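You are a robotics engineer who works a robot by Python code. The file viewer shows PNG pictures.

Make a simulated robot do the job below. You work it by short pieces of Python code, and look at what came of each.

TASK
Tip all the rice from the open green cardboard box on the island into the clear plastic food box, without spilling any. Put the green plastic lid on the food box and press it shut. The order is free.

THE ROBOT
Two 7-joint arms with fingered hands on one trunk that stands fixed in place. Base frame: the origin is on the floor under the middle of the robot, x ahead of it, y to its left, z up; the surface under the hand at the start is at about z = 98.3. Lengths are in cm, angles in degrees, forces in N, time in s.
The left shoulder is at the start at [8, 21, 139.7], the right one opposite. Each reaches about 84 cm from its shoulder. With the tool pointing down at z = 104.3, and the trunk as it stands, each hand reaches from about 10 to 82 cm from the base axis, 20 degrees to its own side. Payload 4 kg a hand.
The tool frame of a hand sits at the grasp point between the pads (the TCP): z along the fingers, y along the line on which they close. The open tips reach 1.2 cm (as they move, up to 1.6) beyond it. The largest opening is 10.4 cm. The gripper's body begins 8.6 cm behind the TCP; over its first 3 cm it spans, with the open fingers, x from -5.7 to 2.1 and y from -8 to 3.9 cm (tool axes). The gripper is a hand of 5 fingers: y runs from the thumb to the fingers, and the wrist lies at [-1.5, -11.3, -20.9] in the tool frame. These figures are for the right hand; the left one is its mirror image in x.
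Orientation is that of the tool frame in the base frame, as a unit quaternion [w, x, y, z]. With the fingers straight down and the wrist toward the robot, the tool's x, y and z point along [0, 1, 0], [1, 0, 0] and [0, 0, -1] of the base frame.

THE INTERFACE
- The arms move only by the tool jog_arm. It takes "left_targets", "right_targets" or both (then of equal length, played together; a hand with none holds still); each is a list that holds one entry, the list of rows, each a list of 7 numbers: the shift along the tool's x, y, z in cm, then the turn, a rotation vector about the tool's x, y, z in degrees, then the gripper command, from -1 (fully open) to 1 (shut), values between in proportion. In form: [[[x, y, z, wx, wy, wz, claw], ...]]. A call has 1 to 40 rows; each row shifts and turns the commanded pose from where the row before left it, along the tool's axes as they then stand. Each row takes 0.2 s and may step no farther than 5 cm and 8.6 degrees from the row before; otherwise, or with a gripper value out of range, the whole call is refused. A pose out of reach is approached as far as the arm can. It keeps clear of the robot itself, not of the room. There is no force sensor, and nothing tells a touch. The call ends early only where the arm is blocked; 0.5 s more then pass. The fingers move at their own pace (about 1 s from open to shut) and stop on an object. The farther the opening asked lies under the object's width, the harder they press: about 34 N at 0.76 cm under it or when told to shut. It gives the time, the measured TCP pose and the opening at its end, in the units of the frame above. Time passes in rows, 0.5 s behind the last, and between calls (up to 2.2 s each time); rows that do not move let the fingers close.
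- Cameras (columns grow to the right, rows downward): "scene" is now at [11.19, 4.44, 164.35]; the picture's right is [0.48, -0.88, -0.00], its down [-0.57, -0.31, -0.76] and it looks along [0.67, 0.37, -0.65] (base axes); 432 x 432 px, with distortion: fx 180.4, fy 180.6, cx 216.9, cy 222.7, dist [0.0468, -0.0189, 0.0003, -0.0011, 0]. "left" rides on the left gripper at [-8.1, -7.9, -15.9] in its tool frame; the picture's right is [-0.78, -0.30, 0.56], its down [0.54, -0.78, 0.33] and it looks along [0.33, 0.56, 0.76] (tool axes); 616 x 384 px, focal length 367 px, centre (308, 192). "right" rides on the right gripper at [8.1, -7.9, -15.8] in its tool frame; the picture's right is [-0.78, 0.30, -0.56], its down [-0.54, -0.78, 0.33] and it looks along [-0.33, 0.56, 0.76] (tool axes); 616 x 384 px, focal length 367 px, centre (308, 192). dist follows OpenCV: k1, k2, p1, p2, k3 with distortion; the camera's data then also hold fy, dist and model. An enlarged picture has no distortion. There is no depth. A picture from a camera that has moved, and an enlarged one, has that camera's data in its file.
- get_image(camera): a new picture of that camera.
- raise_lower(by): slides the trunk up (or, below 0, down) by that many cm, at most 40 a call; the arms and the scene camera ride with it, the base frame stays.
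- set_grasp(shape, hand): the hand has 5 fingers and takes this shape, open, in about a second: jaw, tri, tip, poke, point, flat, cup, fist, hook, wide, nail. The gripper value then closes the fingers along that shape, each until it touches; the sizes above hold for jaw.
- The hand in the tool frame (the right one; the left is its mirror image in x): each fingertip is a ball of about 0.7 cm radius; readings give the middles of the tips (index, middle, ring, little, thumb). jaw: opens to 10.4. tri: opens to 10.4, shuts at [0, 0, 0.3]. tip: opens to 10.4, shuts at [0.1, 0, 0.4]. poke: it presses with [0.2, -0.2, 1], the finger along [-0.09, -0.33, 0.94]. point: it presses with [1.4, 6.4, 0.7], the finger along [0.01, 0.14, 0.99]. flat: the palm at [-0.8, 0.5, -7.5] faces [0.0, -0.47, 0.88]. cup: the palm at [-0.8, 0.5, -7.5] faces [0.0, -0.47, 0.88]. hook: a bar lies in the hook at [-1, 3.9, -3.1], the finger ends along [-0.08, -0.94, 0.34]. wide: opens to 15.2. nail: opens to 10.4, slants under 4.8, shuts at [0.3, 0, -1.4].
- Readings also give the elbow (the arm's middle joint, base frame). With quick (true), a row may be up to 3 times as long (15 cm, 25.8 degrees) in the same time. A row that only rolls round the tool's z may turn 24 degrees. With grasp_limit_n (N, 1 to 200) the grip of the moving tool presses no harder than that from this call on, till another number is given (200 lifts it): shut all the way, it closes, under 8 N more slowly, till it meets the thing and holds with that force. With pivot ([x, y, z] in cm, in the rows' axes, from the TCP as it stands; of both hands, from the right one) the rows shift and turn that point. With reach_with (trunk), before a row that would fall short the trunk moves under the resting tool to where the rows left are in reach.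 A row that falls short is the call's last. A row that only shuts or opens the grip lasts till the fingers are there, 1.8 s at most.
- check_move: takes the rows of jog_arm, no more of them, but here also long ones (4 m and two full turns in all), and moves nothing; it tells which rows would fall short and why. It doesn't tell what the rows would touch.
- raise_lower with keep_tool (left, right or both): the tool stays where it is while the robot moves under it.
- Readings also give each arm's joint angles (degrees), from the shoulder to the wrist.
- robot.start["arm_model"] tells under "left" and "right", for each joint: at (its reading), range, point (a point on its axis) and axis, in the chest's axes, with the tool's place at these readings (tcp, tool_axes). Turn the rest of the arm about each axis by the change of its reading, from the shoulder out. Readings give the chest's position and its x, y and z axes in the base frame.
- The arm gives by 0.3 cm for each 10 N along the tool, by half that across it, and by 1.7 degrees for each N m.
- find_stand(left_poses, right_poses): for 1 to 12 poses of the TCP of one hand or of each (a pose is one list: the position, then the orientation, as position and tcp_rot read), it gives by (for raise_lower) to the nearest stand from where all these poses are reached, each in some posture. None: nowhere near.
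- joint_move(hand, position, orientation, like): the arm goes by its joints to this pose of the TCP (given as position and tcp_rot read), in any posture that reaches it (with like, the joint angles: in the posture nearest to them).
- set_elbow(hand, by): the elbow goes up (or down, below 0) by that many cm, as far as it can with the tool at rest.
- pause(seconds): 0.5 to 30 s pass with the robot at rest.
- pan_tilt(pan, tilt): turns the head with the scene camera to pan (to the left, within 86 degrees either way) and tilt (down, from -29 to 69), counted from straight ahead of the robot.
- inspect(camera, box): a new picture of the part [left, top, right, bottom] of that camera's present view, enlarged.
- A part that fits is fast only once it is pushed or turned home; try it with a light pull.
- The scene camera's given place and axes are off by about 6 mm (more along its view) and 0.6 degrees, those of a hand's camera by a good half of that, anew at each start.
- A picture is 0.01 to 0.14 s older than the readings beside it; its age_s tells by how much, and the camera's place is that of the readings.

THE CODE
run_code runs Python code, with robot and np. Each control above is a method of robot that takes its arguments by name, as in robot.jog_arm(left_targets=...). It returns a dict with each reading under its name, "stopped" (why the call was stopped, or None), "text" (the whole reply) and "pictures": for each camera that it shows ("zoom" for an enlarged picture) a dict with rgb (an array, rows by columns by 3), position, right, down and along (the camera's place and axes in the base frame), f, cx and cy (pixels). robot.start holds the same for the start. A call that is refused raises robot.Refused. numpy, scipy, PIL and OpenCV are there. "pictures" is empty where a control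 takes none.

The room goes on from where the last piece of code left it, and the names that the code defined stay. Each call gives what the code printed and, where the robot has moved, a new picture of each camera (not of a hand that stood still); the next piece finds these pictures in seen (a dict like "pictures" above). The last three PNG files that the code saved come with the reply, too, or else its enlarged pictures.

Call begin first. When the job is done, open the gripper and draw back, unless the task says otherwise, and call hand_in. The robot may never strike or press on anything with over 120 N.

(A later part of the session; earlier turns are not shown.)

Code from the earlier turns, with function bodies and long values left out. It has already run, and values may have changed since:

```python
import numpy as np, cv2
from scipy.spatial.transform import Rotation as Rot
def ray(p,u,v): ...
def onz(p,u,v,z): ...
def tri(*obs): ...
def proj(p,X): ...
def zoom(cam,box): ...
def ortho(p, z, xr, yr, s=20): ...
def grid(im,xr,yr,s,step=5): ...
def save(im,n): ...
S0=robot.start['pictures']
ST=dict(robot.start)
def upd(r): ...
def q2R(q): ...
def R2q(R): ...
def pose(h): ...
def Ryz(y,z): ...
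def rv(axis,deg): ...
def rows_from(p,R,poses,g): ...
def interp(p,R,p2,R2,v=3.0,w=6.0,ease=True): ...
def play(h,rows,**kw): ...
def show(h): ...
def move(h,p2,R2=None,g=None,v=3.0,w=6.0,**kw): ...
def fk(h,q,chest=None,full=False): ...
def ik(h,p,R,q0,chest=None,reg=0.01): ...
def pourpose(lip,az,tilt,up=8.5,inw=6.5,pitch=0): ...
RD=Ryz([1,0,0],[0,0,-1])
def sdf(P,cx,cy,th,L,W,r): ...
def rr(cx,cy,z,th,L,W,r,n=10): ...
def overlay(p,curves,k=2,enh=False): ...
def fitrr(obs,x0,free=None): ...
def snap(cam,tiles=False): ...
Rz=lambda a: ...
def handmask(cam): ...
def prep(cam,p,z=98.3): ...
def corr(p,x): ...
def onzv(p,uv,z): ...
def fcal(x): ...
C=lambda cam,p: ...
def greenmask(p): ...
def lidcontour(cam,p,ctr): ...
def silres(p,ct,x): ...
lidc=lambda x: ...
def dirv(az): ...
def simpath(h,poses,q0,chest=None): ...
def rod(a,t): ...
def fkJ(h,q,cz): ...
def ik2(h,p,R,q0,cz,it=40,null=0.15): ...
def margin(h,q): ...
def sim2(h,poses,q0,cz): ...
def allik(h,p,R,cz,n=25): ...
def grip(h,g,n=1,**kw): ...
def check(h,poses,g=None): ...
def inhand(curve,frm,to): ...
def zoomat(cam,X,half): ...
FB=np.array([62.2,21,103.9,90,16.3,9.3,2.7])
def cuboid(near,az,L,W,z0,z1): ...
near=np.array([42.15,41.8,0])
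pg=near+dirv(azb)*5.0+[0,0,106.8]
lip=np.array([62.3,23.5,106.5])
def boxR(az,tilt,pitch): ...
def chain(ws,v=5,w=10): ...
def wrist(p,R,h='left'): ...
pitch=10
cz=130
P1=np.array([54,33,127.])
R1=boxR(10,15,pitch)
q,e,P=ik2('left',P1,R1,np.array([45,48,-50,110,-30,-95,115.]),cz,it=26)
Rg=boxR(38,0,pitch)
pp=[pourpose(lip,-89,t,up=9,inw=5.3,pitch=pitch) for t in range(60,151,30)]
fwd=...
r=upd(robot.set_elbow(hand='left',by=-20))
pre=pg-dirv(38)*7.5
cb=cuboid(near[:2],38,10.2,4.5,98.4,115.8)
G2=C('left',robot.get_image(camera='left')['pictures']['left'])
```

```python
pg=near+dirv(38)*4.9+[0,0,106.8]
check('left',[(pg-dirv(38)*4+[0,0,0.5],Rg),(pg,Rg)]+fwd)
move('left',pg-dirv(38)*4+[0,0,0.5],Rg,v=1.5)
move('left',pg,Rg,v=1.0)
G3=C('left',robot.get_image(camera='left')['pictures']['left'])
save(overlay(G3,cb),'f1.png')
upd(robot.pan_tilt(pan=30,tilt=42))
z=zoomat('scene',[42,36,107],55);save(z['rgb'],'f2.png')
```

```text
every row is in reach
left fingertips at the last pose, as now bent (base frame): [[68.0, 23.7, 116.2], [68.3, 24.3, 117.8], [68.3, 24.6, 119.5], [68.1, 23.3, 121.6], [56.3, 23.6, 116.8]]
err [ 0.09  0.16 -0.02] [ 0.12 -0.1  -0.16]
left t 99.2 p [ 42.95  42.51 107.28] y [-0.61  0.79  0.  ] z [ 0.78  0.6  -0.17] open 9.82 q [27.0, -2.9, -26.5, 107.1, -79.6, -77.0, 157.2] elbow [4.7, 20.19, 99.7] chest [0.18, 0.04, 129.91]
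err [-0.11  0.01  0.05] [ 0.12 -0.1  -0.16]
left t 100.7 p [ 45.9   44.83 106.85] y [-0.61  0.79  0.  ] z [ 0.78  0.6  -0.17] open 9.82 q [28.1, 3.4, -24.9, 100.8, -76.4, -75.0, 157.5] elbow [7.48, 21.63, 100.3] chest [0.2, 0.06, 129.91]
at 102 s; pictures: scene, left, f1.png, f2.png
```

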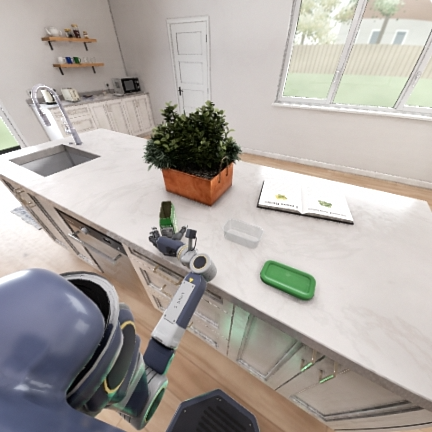

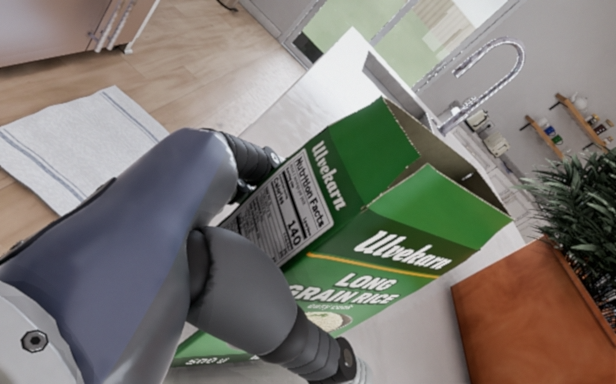

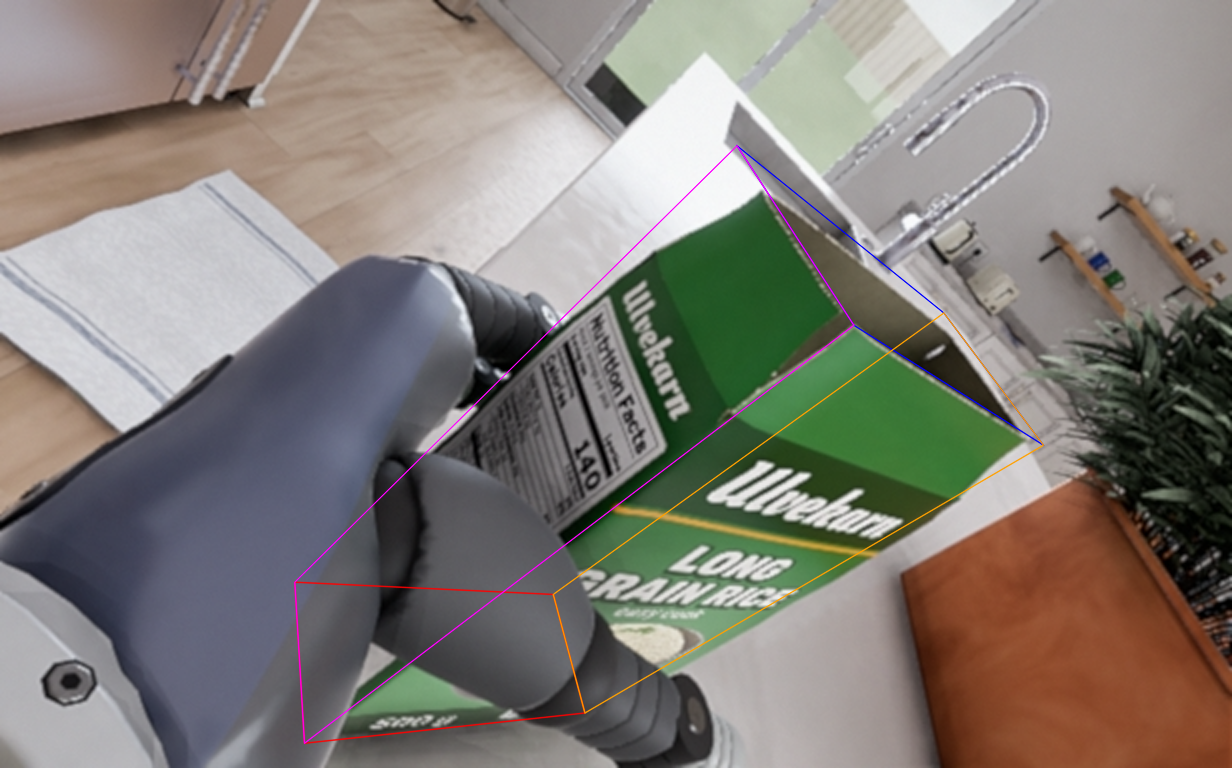

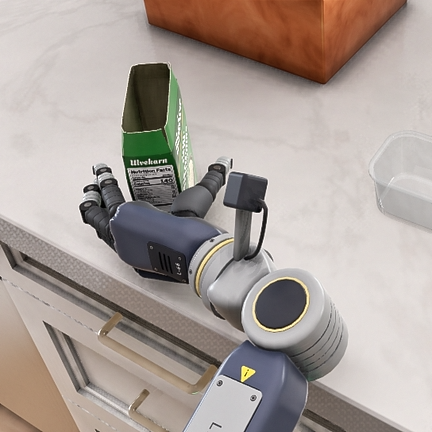

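```python
grip('left',-0.5,grasp_limit_n=22);grip('left',-0.15);grip('left',0.05)
grip('left',1.0);upd(robot.pause(seconds=1.0));print(ST['left_opening'],ST['left_fingertips']);show('left')
G4=C('left',robot.get_image(camera='left')['pictures']['left']);pG=pose('left')
save(overlay(G4,cb),'f1.png')
z=zoomat('scene',[44,42,107],36);save(z['rgb'],'f2.png')
```

```text
left g -0.5 open 7.77 [[-0.63, 4.63, 0.39], [1.15, 4.61, 0.37], [2.77, 4.65, 0.01], [4.3, 4.76, -1.42], [-0.05, -4.72, 0.29]]
left g -0.15 open 5.87 [[-0.61, 3.57, 0.49], [1.08, 3.74, 0.42], [2.72, 3.87, 0.02], [4.31, 3.98, -1.16], [-0.01, -3.64, 0.32]]
left g 0.05 open 4.87 [[-0.65, 3.21, 0.36], [1.02, 3.32, 0.43], [2.72, 3.21, 0.0], [4.25, 3.47, -1.29], [-0.07, -3.17, 0.31]]
left g 1.0 open 3.9 [[-0.49, 2.85, 0.37], [1.18, 2.83, 0.46], [2.83, 2.77, -0.04], [4.27, 2.72, -1.18], [-0.06, -2.83, 0.31]]
3.89 [[-0.63, 2.79, 0.31], [1.18, 2.83, 0.46], [2.83, 2.77, -0.04], [4.27, 2.72, -1.18], [-0.06, -2.83, 0.31]]
left t 107.9 p [ 45.87  44.83 106.87] y [-0.61  0.79  0.  ] z [ 0.78  0.6  -0.17] open 3.89 q [28.1, 3.3, -24.9, 100.8, -76.5, -75.0, 157.4] elbow [7.57, 21.55, 99.67] chest [0.18, 0.06, 129.91]
at 108 s; pictures: scene, left, f1.png, f2.png
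```

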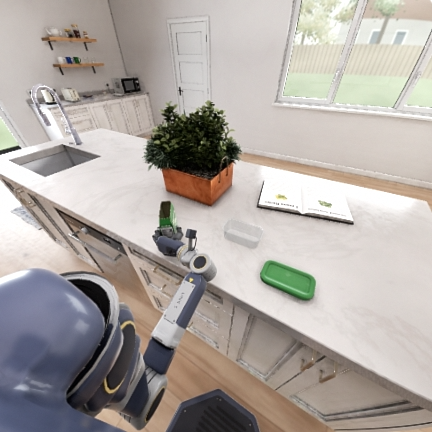

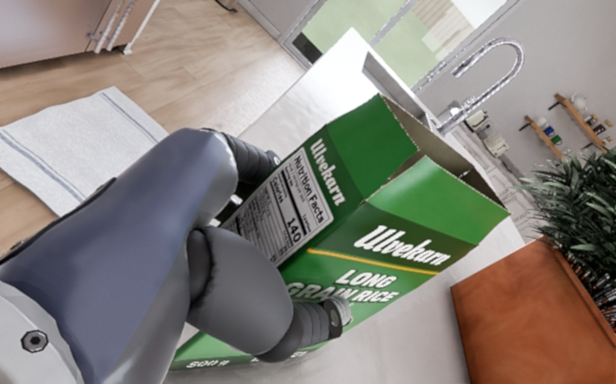

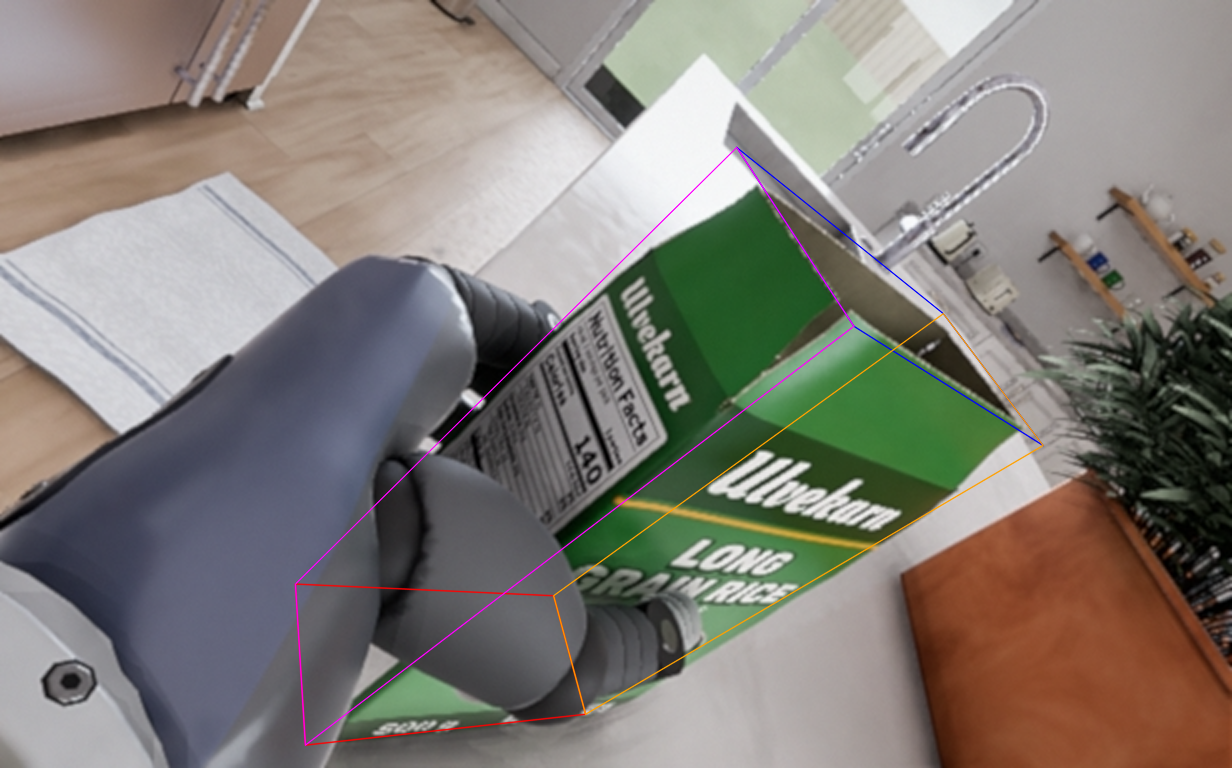

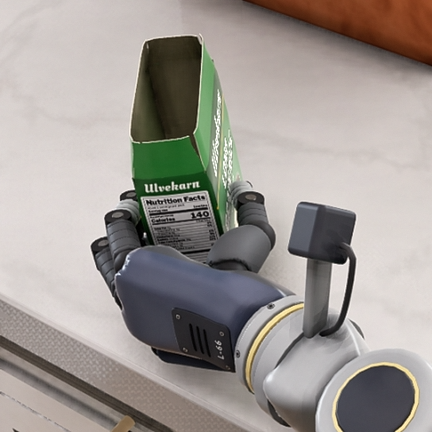

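```python
lipW=near+dirv(38)*10.2+dirv(128)*0.12+[0,0,115.8]
lipT=pG[1].T@(lipW-pG[0]);print('lip in tool',lipT)
move('left',pg+[0,0,3],Rg,v=1)
move('left',pg+[0,0,9],Rg,v=2)
G5=C('left',robot.get_image(camera='left')['pictures']['left'])
def hcb(): return [inhand(c,pG,pose('left')) for c in cb]
save(overlay(G5,hcb()),'f1.png');print(ST['left_fingertips'])
def lippose(L,az,t):
    R=boxR(az,t,pitch);return np.array(L,float)-R@lipT,R
carry=[([56,36,119],boxR(10,10,pitch)),([60,31,119],boxR(-30,22,pitch)),([61,32,117],boxR(-65,35,pitch)),lippose([62.3,23.5,115],-89,50)]
print([c[0] for c in carry])
check('left',carry+[lippose([62.3,23.5,109],-89,75)]+[lippose([62.3,23.5,106],-89,t) for t in(90,110,130,150)])
```

```text
lip in tool [-9.72  0.07  3.8 ]
err [-0.    0.    0.04] [-0.12  0.18  0.21]
left t 109.1 p [ 46.01  44.82 109.84] y [-0.62  0.79  0.  ] z [ 0.77  0.61 -0.18] open 3.87 q [27.1, 6.5, -24.9, 104.4, -73.8, -78.4, 151.3] elbow [8.83, 22.61, 99.87] chest [0.21, 0.08, 129.91]
err [-0.05  0.09  0.02] [-0.12  0.18  0.21]
left t 110.5 p [ 45.96  44.91 115.82] y [-0.62  0.79  0.  ] z [ 0.77  0.61 -0.18] open 3.85 q [25.5, 13.3, -24.2, 110.6, -69.8, -83.9, 139.7] elbow [12.57, 23.91, 100.11] chest [0.34, -0.11, 129.85]
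[[-0.66, 2.71, 0.4], [1.18, 2.83, 0.46], [2.83, 2.77, -0.04], [4.25, 2.72, -1.2], [0.04, -2.86, 0.28]]
[[56, 36, 119], [60, 31, 119], [61, 32, 117], array([ 62.05,  33.82, 113.44])]
every row is in reach
left fingertips at the last pose, as now bent (base frame): [[65.0, 23.4, 115.7], [65.1, 23.9, 117.3], [65.1, 24.2, 119.0], [65.0, 23.5, 120.8], [59.4, 23.4, 116.3]]
at 111 s; pictures: scene, left, f1.png
```

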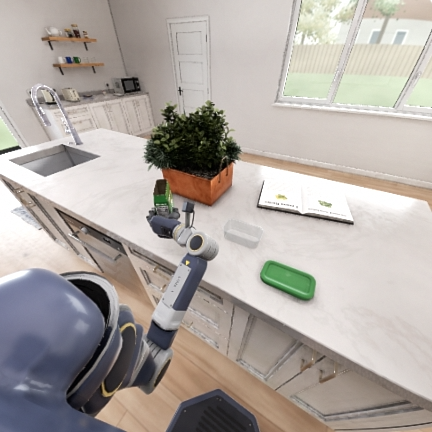

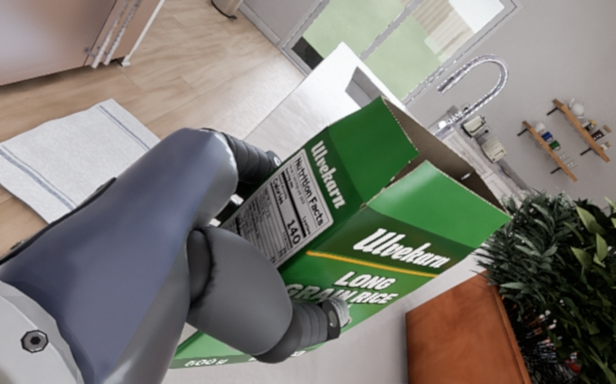

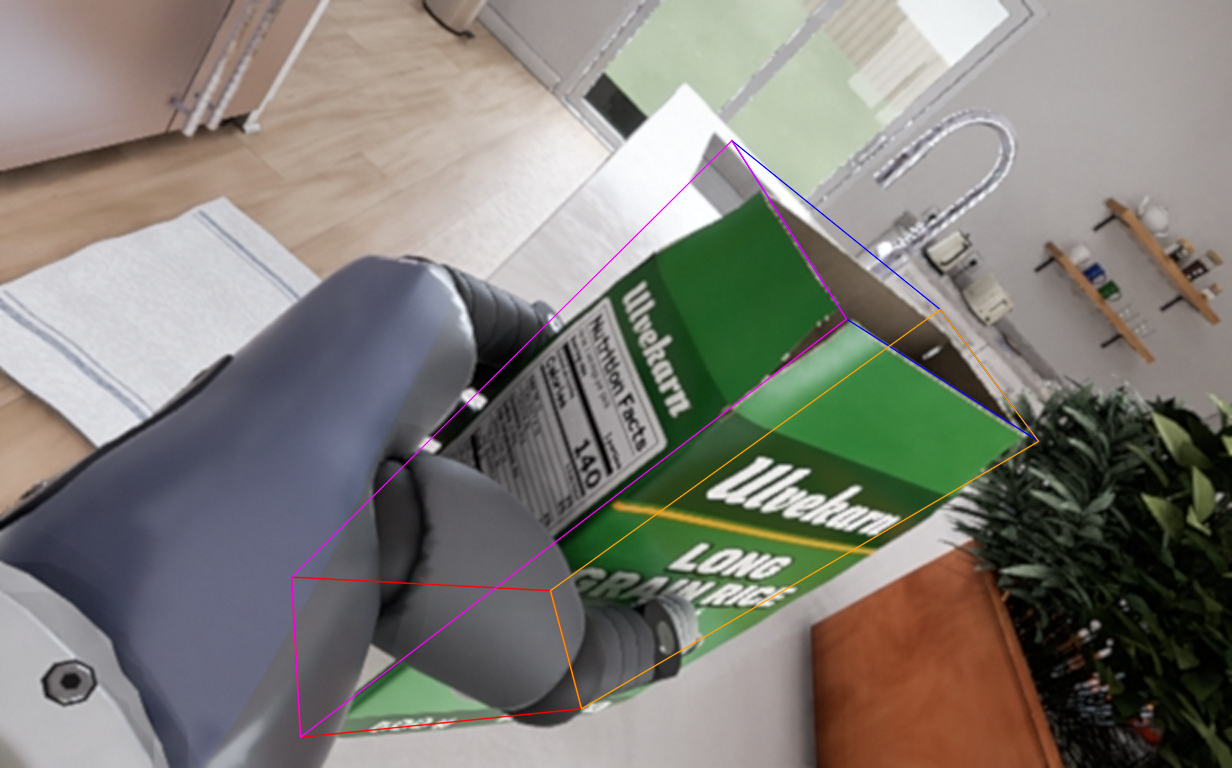

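```python
for p_,R_ in carry:
    r=move('left',p_,R_,v=2.2,w=4.5)
    if r['stopped'] or np.linalg.norm(pose('left')[0]-np.array(p_))>1: break
G6=C('left',robot.get_image(camera='left')['pictures']['left'])
save(overlay(G6,hcb()+[rr(*FB)]),'f1.png');print(ST['left_fingertips'])
```

```text
err [ 0.08 -0.19 -0.11] [ 0.19 -0.04 -0.07]
left t 112.6 p [ 56.08  35.81 118.89] y [-0.17  0.99  0.  ] z [ 0.93  0.16 -0.34] open 3.85 q [20.6, 26.1, -24.2, 111.9, -43.3, -81.8, 116.1] elbow [18.33, 25.94, 102.0] chest [0.37, -0.12, 129.85]
err [-0.04  0.21  0.02] [-0.33 -0.14  0.15]
left t 115.3 p [ 59.96  31.21 119.02] y [ 0.5   0.87 -0.  ] z [ 0.74 -0.43 -0.53] open 3.85 q [34.1, 35.0, -20.1, 109.5, 10.4, -76.4, 75.4] elbow [20.97, 30.51, 104.44] chest [0.39, -0.1, 129.85]
err [ 0.05 -0.1  -0.02] [ 0.09 -0.22  0.02]
left t 117.9 p [ 61.05  31.9  116.98] y [0.91 0.42 0.  ] z [ 0.3  -0.64 -0.71] open 3.84 q [43.1, 50.0, -19.6, 86.1, 48.3, -82.6, 34.0] elbow [23.35, 36.06, 109.03] chest [0.43, -0.05, 129.9]
err [-0.05 -0.06  0.03] [ 0.24 -0.02 -0.15]
left t 120.0 p [ 62.    33.76 113.47] y [1.   0.01 0.  ] z [ 0.01 -0.5  -0.87] open 3.84 q [42.1, 61.3, -23.1, 64.3, 57.4, -87.8, 2.4] elbow [26.8, 38.5, 113.92] chest [0.45, -0.03, 129.9]
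[[-0.66, 2.71, 0.4], [1.18, 2.83, 0.46], [2.62, 2.65, -0.07], [4.26, 2.64, -1.27], [0.04, -2.86, 0.28]]
at 120 s; pictures: scene, left, f1.png
```

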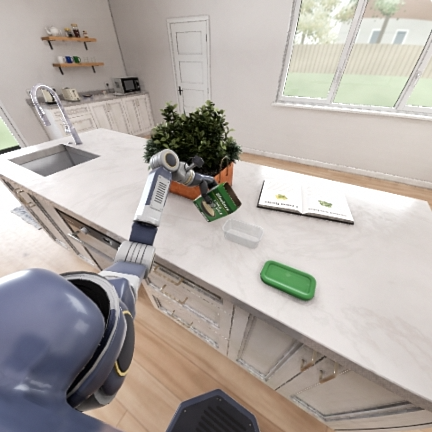

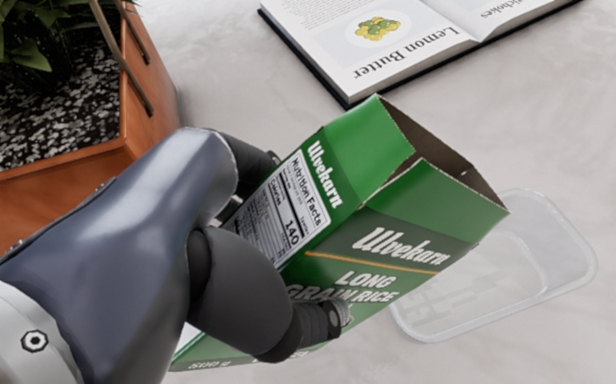

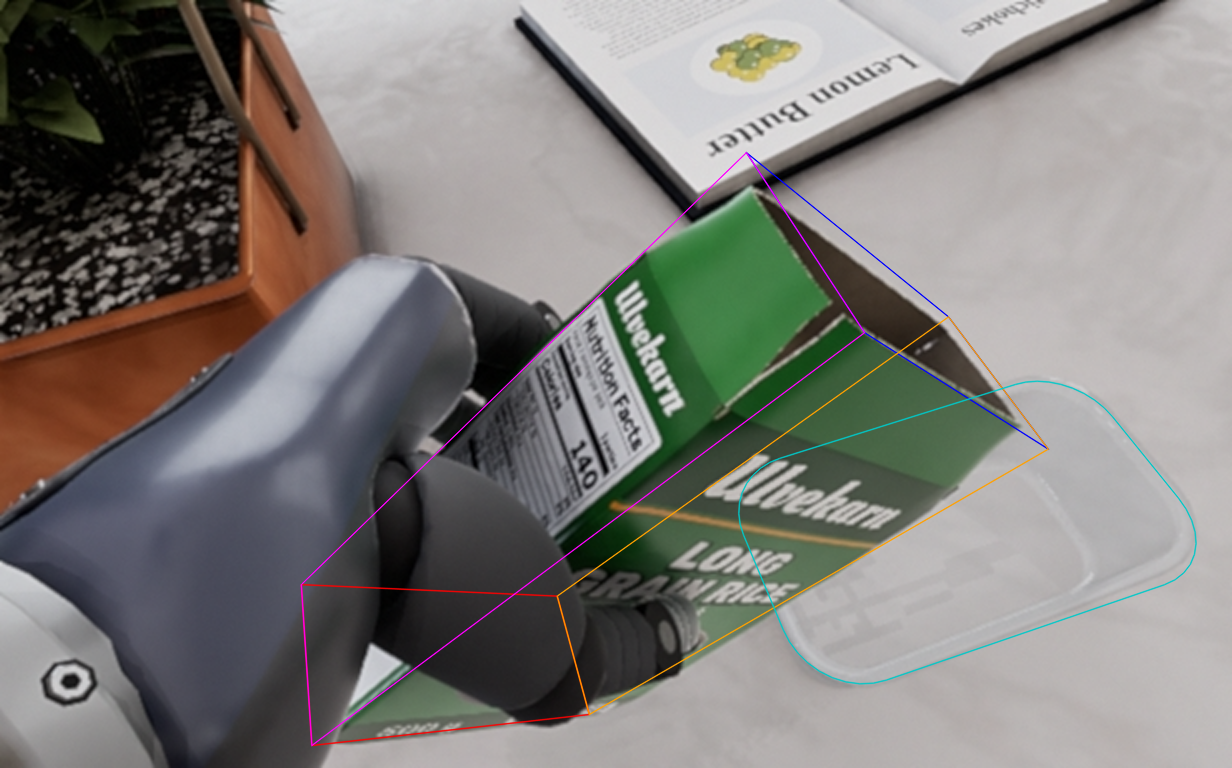

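```python
def camtool(h):
    p=S0[h];pp=np.array(robot.start[h+'_position']);R=q2R(robot.start[h+'_tcp_rot'])
    return R.T@(p['position']-pp),R.T@np.stack([p['right'],p['down'],p['along']],1)
def lookposes(h,Pc,T,px,rolls):
    ct,Bt=camtool(h);dt=Bt@np.array([(px[0]-308)/367.4,(px[1]-192)/367.4,1]);dt/=np.linalg.norm(dt)
    d=np.array(T,float)-Pc;d/=np.linalg.norm(d)
    R0=Rot.align_vectors([d],[dt])[0].as_matrix()
    return [(np.array(Pc)-rv(d,a)@R0@ct,rv(d,a)@R0) for a in rolls]
cands=[]
p0,R0=pose('right')
for Pc in ([62,-16,114],[70,-14,112]):
  for a,(p,R) in zip(range(0,360,30),lookposes('right',Pc,[62.3,23,106],(200,130),range(0,360,30))):
    Q,E,EL=sim2('right',interp(p0,R0,p,R,8,15,False),np.array(ST['right_joint angles']),130)
    if E[-1]<0.3:print(Pc,a,p.round(),R[:,1].round(2),R[:,2].round(2),wrist(p,R,'right').round(),Q[-1].round(),E.max().round(1),EL[-1].round())
```

```text
[62, -16, 114] 0 [ 54.   2. 113.] [ 0.02  0.39 -0.92] [0.02 0.92 0.39] [ 52. -22. 115.] [ 37.  56. -73.  70. -55.  63. -80.] 0.0 [ 27. -37. 113.]
[62, -16, 114] 30 [ 57.   2. 116.] [-0.4   0.41 -0.82] [0.3  0.9  0.31] [ 54. -21. 120.] [ 35.  67. -79.  70. -43.  59. -49.] 0.0 [ 29. -38. 118.]
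[62, -16, 114] 60 [ 60.   3. 118.] [-0.7   0.48 -0.53] [0.5  0.86 0.11] [ 57. -20. 123.] [ 30.  77. -83.  62. -30.  61. -23.] 0.0 [ 32. -37. 123.]
[62, -16, 114] 300 [ 56.   0. 105.] [ 0.72  0.47 -0.51] [-0.48  0.87  0.12] [ 57. -24. 107.] [  22.   51.  -55.   43.  -60.   74. -157.] 0.0 [ 28. -31. 110.]
[62, -16, 114] 330 [ 54.   1. 109.] [ 0.43  0.41 -0.81] [-0.27  0.91  0.32] [ 54. -23. 110.] [  32.   50.  -65.   61.  -60.   68. -117.] 0.0 [ 26. -34. 110.]
[70, -14, 112] 0 [ 59.   2. 111.] [ 0.    0.44 -0.9 ] [-0.23  0.87  0.43] [ 62. -22. 112.] [  16.   65.  -67.   30.  -43.   86. -106.] 0.0 [ 33. -30. 117.]
[70, -14, 112] 30 [ 60.   3. 115.] [-0.41  0.37 -0.83] [0.05 0.92 0.38] [ 62. -21. 117.] [ 17.  71. -75.  35. -34.  84. -72.] 0.0 [ 34. -31. 120.]
[70, -14, 112] 60 [ 64.   4. 117.] [-0.75  0.34 -0.57] [0.28 0.94 0.19] [ 65. -20. 121.] [ 10.  78. -77.  22. -27.  90. -42.] 0.0 [ 37. -28. 123.]
at 120 s; pictures: none, as the robot has not moved
```

```python
p,R=lookposes('right',[61,-30,118],[62.3,23,106],(200,130),[40])[0];print(p,R[:,1],R[:,2])
check('right',[(p,R)])
move('right',p,R,v=4,w=8)
def tiltto(L,t,az=-88.5,w=3.0,v=1.5):
    p,R=pose('left');L0=p+R@lipT;R2=boxR(az,t,pitch)
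    ps=[(l-r@lipT,r) for l,r in interp(L0,R,L,R2,v,w)]
    r=play('left',rows_from(p,R,ps,1.0));p,R=pose('left');print('lip',p+R@lipT,'rot err',np.degrees(Rot.from_matrix(R@R2.T).as_rotvec()));show('left');return r
def look(n='f1.png',ov=True):
    a=zoomat('right',[62.3,24,106],80);b=zoomat('scene',[62.3,26,106],40)
    c=C('left',robot.get_image(camera='left')['pictures']['left'])
    ia=overlay(a,hcb()+[rr(*FB)],1) if ov else a['rgb']
    im=np.zeros((768,1232,3),np.uint8);im[:384,:616]=ia;im[384:,:616]=c['rgb'];im[:,616:]=cv2.resize(b['rgb'],(768,768),interpolation=cv2.INTER_CUBIC)[:,76:692]
    save(im,n);return a,b,c
tiltto([62.3,23.8,110.5],70)
look()
```

```text
[ 57.07 -11.21 120.85] [-0.51  0.43 -0.74] [0.4  0.89 0.23]
every row is in reach
right fingertips at the last pose, as now bent (base frame): [[54.7, -8.6, 116.3], [53.4, -8.2, 117.3], [52.0, -8.2, 118.2], [50.2, -9.7, 118.9], [60.2, -13.6, 125.4]]
err [0.04 0.08 0.02] [-0.31 -0.17  0.05]
right t 125.2 p [ 57.11 -11.13 120.87] y [-0.51  0.42 -0.75] z [0.39 0.89 0.23] open 10.38 q [48.8, 70.9, -71.1, 68.6, -43.1, 78.5, -36.5] elbow [25.15, -43.53, 119.91] chest [0.45, -0.02, 130.24]
lip [ 62.13  23.68 110.59] rot err [ 0.01  0.02 -0.36]
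left t 127.3 p [ 61.86  33.91 112.65] y [ 1.    0.02 -0.  ] z [ 0.   -0.17 -0.98] open 3.83 q [41.8, 61.9, -33.0, 73.1, 44.6, -87.6, 4.6] elbow [26.44, 39.0, 114.61] chest [0.45, -0.03, 130.24]
at 127 s; pictures: scene, right, left, f1.png
```

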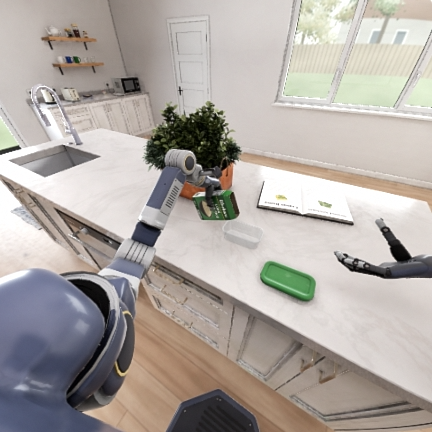

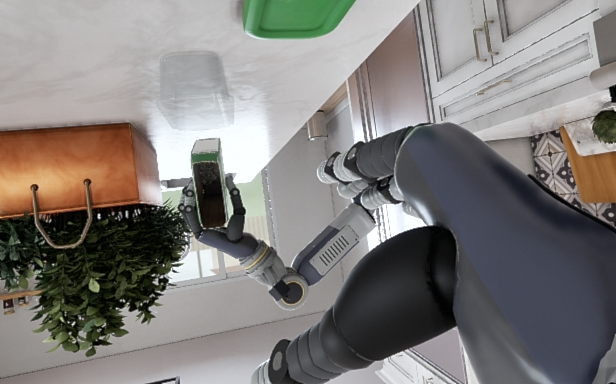

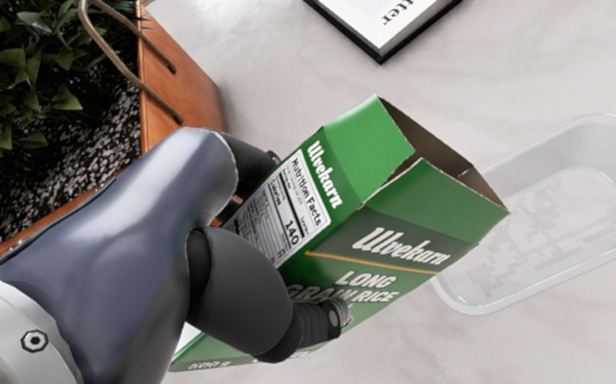

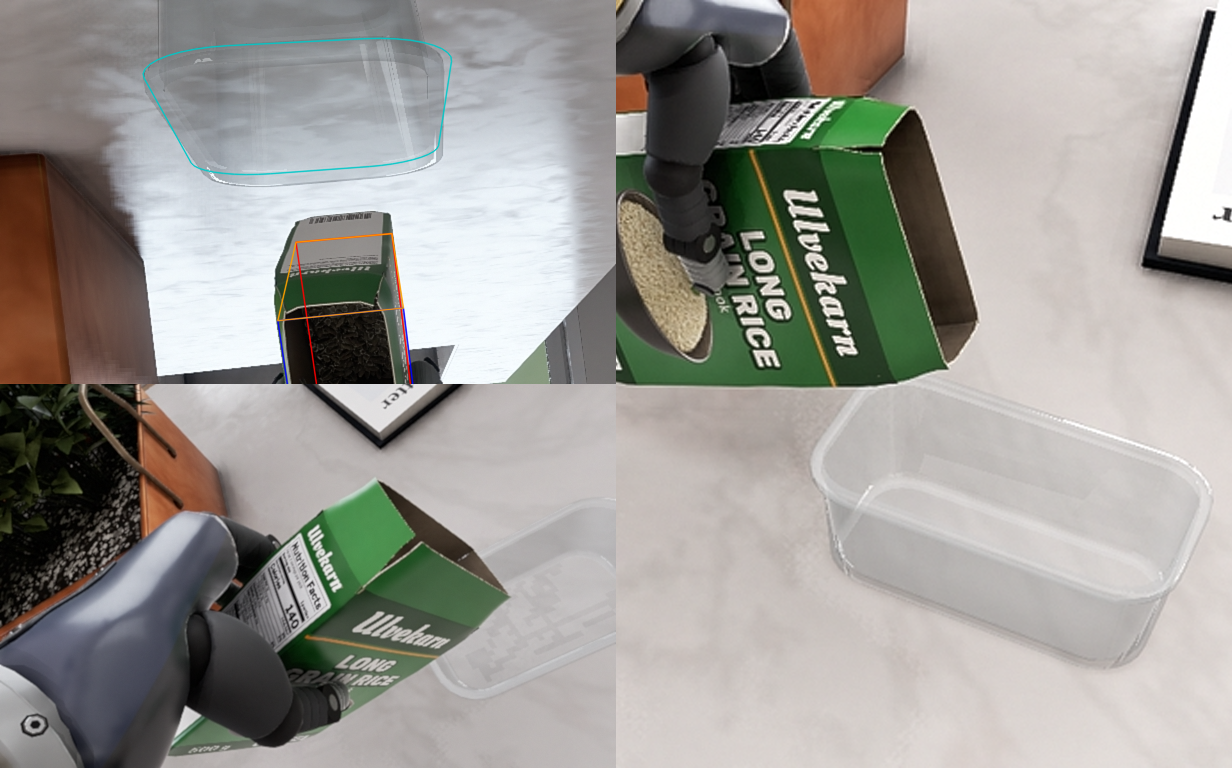

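```python
def look(n='f1.png',ov=False):
    a=zoomat('right',[62.3,22,106],110);b=zoomat('scene',[62.3,23,105],36)
    c=C('left',robot.get_image(camera='left')['pictures']['left'])
    ia=overlay(a,hcb()+[rr(*FB)],1) if ov else a['rgb']
    ia=(255*(ia/255.)**0.8).astype(np.uint8)
    im=np.zeros((768,1232,3),np.uint8);im[:384,:616]=ia[::-1,::-1];im[384:,:616]=c['rgb'];im[:,616:]=cv2.resize(b['rgb'],(768,768),interpolation=cv2.INTER_CUBIC)[:,76:692]
    save(im,n);return a,b,c
tiltto([62.3,23.8,107.3],88,w=2.5)
a,b,c=look(ov=True)
```

```text
lip [ 62.39  23.78 107.25] rot err [-0.3   0.28  0.23]
left t 130.3 p [ 62.07  32.9  112.32] y [ 1.    0.03 -0.01] z [-0.01  0.13 -0.99] open 3.8 q [39.4, 64.2, -43.3, 78.9, 32.2, -89.5, 9.0] elbow [27.58, 38.7, 115.69] chest [0.45, 0.08, 129.91]
at 130 s; pictures: scene, left, f1.png
```

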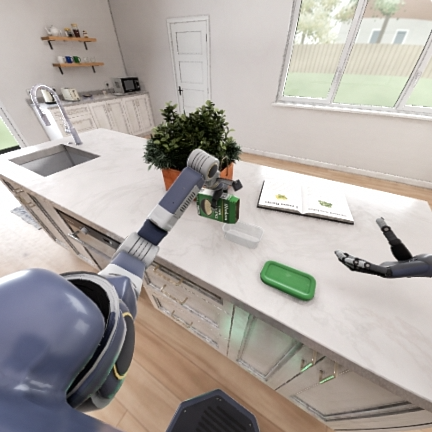

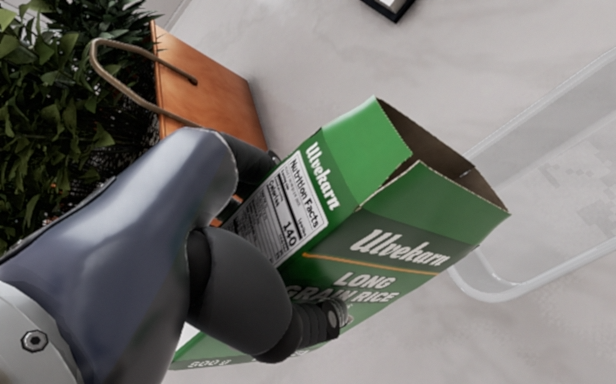

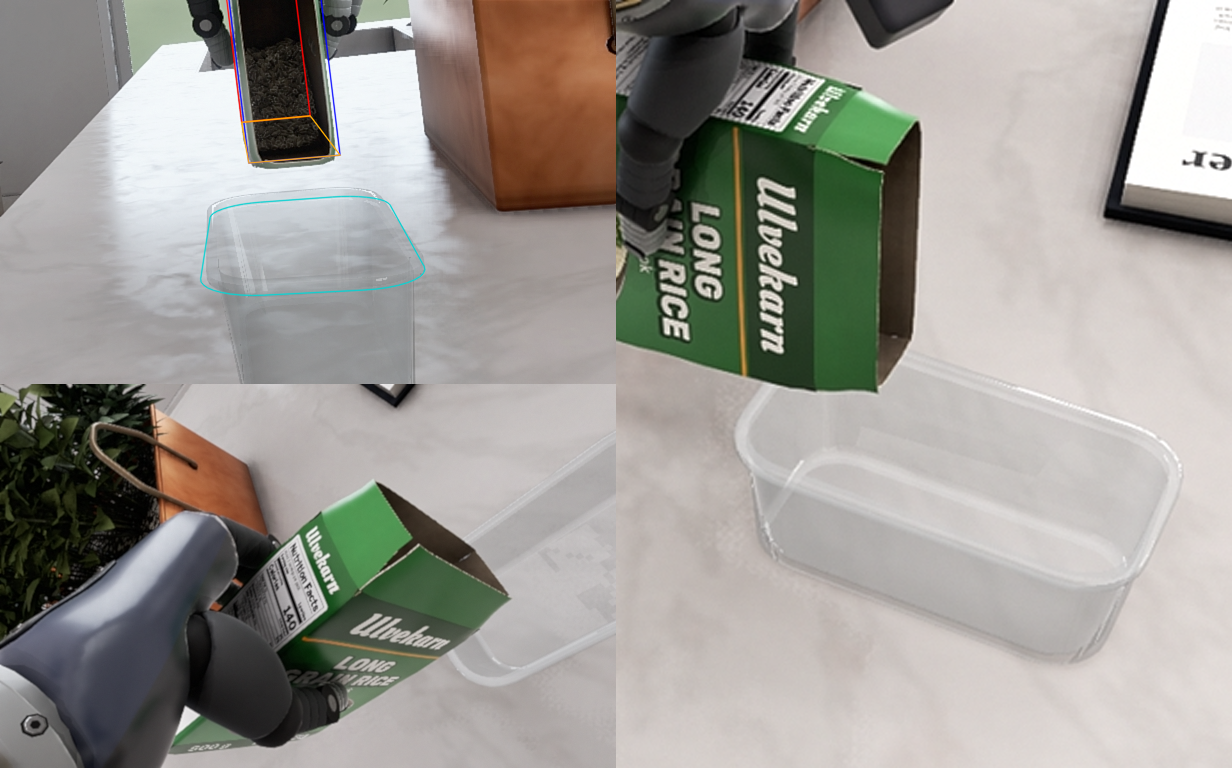

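```python
print(615-proj(a,[[62.2,23.8,103.9],[62.2,23.8,107.2],[62.39,23.78,107.25]])[:,0])
tiltto([62.45,23.6,106.2],94,w=1.0,v=0.5)
look('f1.png')
tiltto([62.45,23.6,105.6],100,w=0.8,v=0.5)
look('f2.png')
```

```text
[300.08 292.27 296.03]
lip [ 62.52  23.65 106.11] rot err [ 0.05 -0.14  0.28]
left t 132.7 p [ 62.17  32.15 112.16] y [1.   0.03 0.  ] z [-0.01  0.24 -0.97] open 3.83 q [37.6, 64.6, -46.9, 80.5, 27.0, -90.5, 10.7] elbow [28.12, 38.39, 116.05] chest [0.45, 0.09, 129.91]
lip [ 62.4   23.61 105.76] rot err [-0.29  0.24 -0.06]
left t 134.8 p [ 62.16  31.47 112.62] y [ 1.    0.03 -0.  ] z [-0.01  0.34 -0.94] open 3.83 q [35.8, 65.6, -49.9, 81.3, 23.2, -92.3, 11.5] elbow [29.13, 37.85, 116.18] chest [0.45, 0.08, 129.91]
at 135 s; pictures: scene, left, f1.png, f2.png
```

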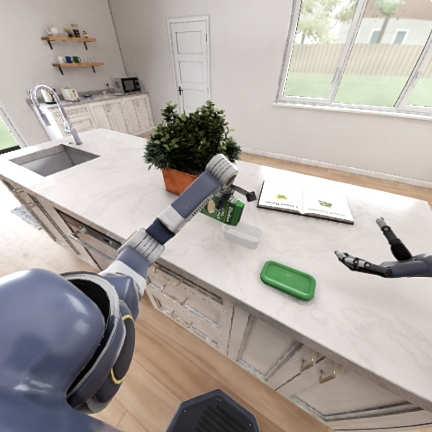

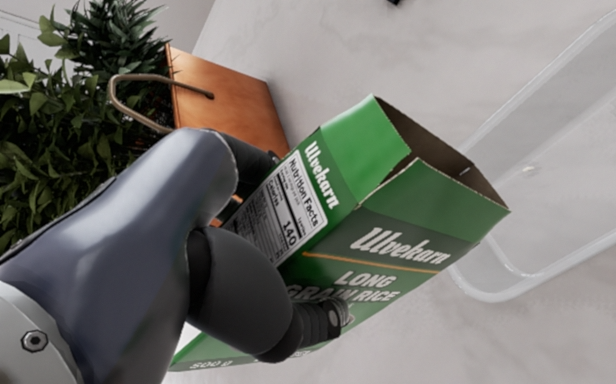

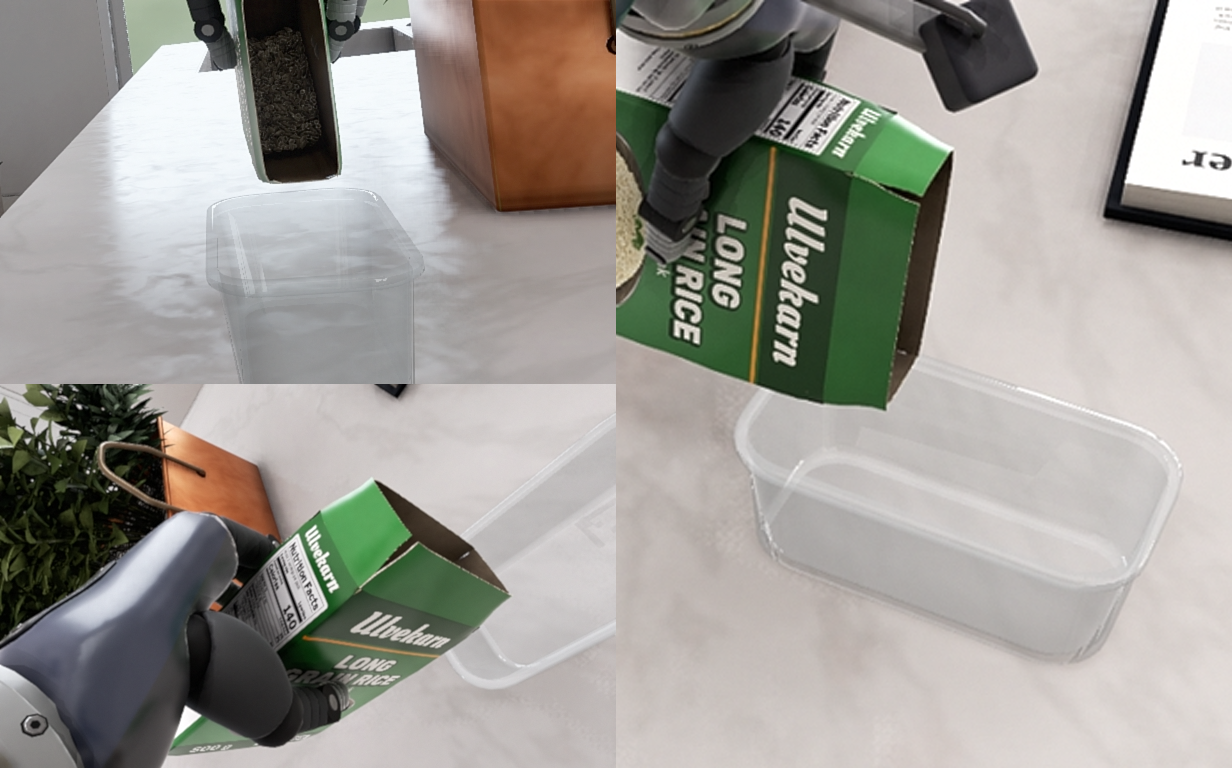

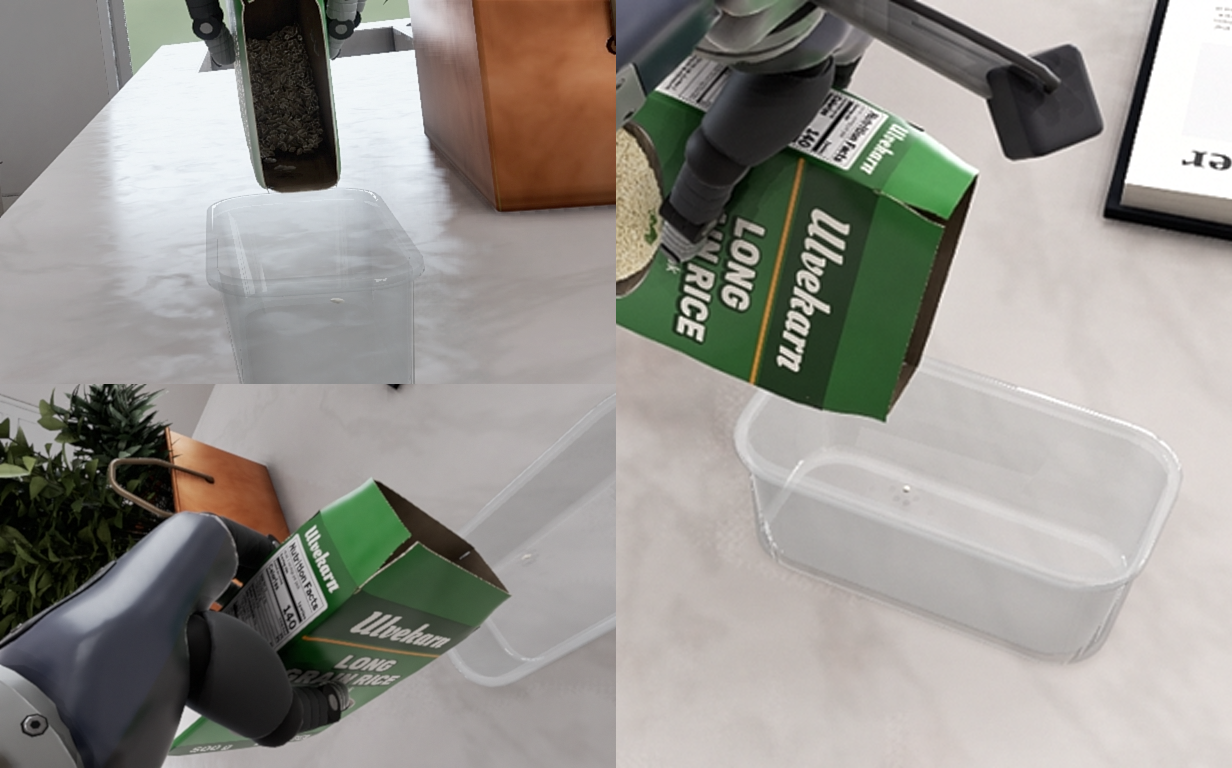

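```python
tiltto([62.45,23.4,105.2],106,w=0.5,v=0.3)
look('f1.png')
tiltto([62.45,23.2,105.0],112,w=0.5,v=0.3)
look('f2.png')
```

```text
lip [ 62.54  23.48 105.19] rot err [ 0.5  -0.25 -0.39]
left t 139.2 p [ 62.3   30.48 112.93] y [1.   0.02 0.  ] z [-0.    0.45 -0.89] open 3.74 q [33.6, 66.5, -53.6, 82.2, 18.3, -94.1, 12.5] elbow [29.37, 37.12, 117.06] chest [0.46, 0.07, 129.9]
lip [ 62.33  23.12 104.95] rot err [-0.23  0.14  0.06]
left t 142.3 p [ 62.11  29.38 113.3 ] y [ 1.    0.03 -0.  ] z [-0.02  0.53 -0.85] open 3.71 q [30.8, 67.8, -56.5, 81.8, 14.7, -96.8, 13.7] elbow [30.66, 36.31, 117.74] chest [0.47, 0.06, 129.9]
at 142 s; pictures: scene, left, f1.png, f2.png
```

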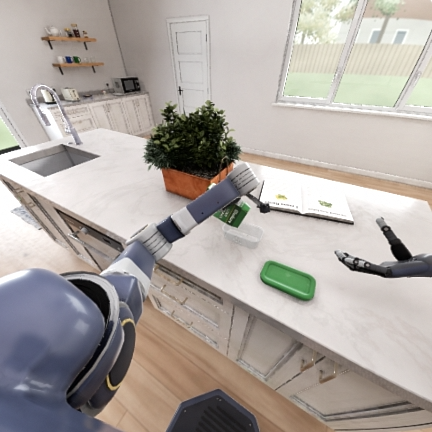

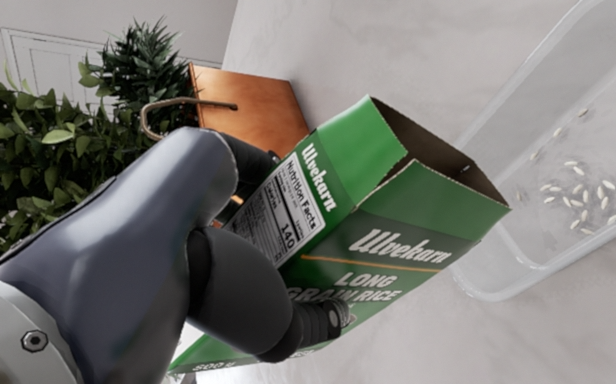

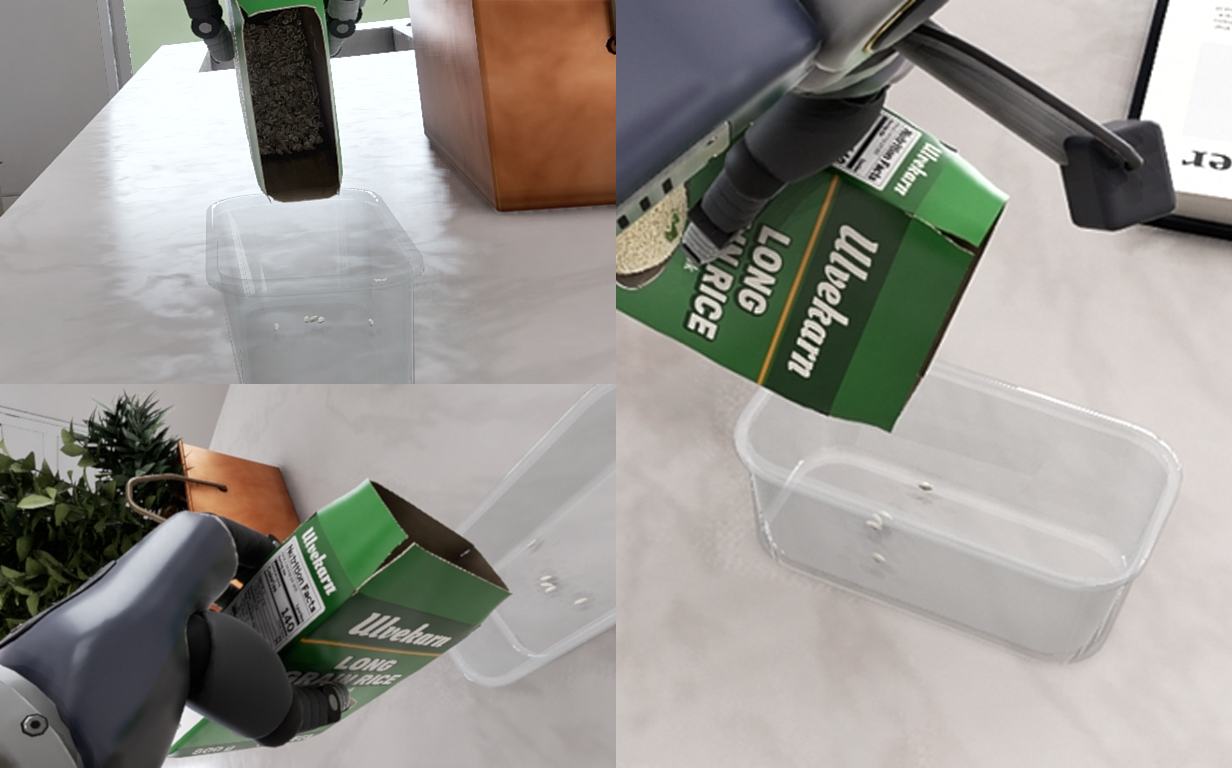

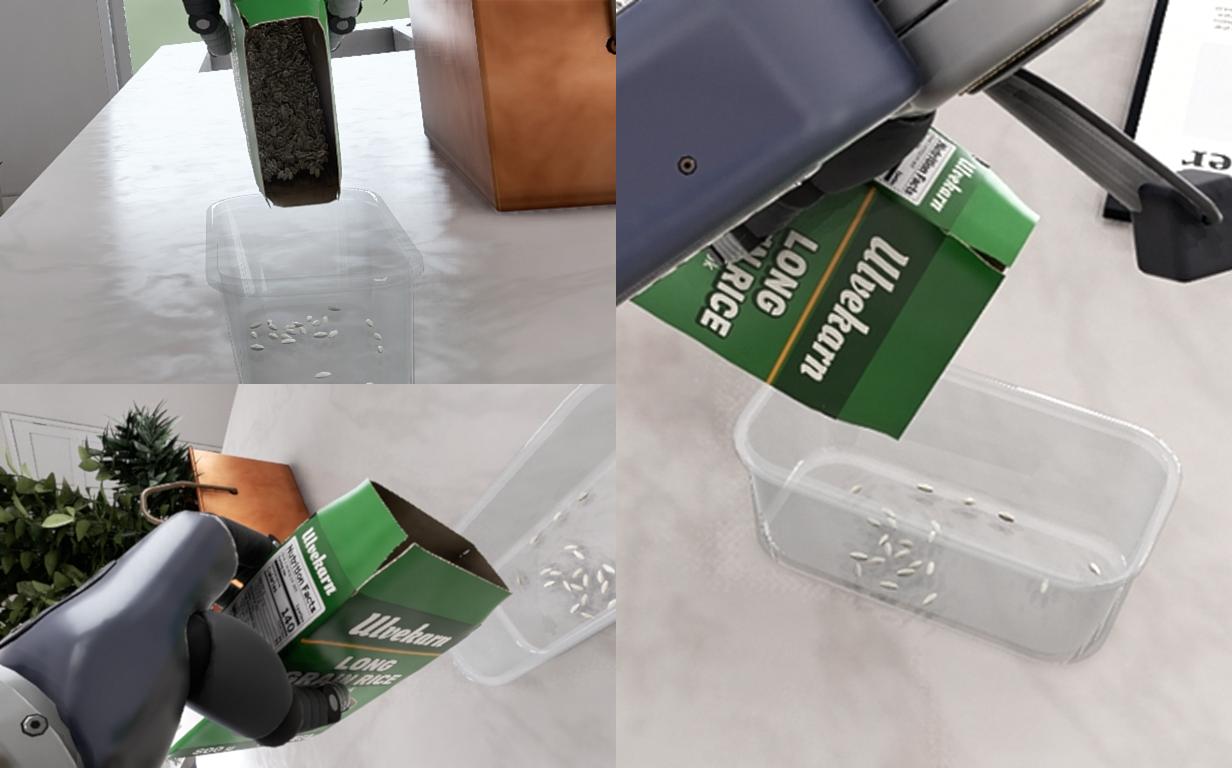

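```python
tiltto([62.45,23.0,104.8],117,w=0.4,v=0.3)
look('f1.png')
tiltto([62.45,22.8,104.8],122,w=0.4,v=0.3)
look('f2.png');print(ST['left_fingertips'])
```

```text
lip [ 62.53  22.87 104.63] rot err [0.1  0.13 0.17]
left t 146.2 p [ 62.32  28.32 113.53] y [ 1.    0.03 -0.  ] z [-0.02  0.6  -0.8 ] open 3.7 q [28.5, 69.7, -60.5, 80.8, 12.4, -98.6, 15.0] elbow [31.35, 36.07, 118.3] chest [0.54, -0.02, 129.86]
lip [ 62.4   22.73 104.97] rot err [-0.05 -0.37 -0.08]
left t 149.4 p [ 62.16  27.41 114.3 ] y [1.   0.02 0.01] z [-0.01  0.67 -0.74] open 3.71 q [26.4, 70.7, -62.9, 80.6, 9.6, -100.5, 15.0] elbow [32.3, 35.18, 118.74] chest [0.54, -0.03, 129.86]
[[-0.66, 2.71, 0.4], [1.1, 2.77, 0.4], [2.7, 2.71, -0.02], [4.18, 2.58, -1.22], [-0.02, -2.91, 0.32]]
at 150 s; pictures: scene, left, f1.png, f2.png
```

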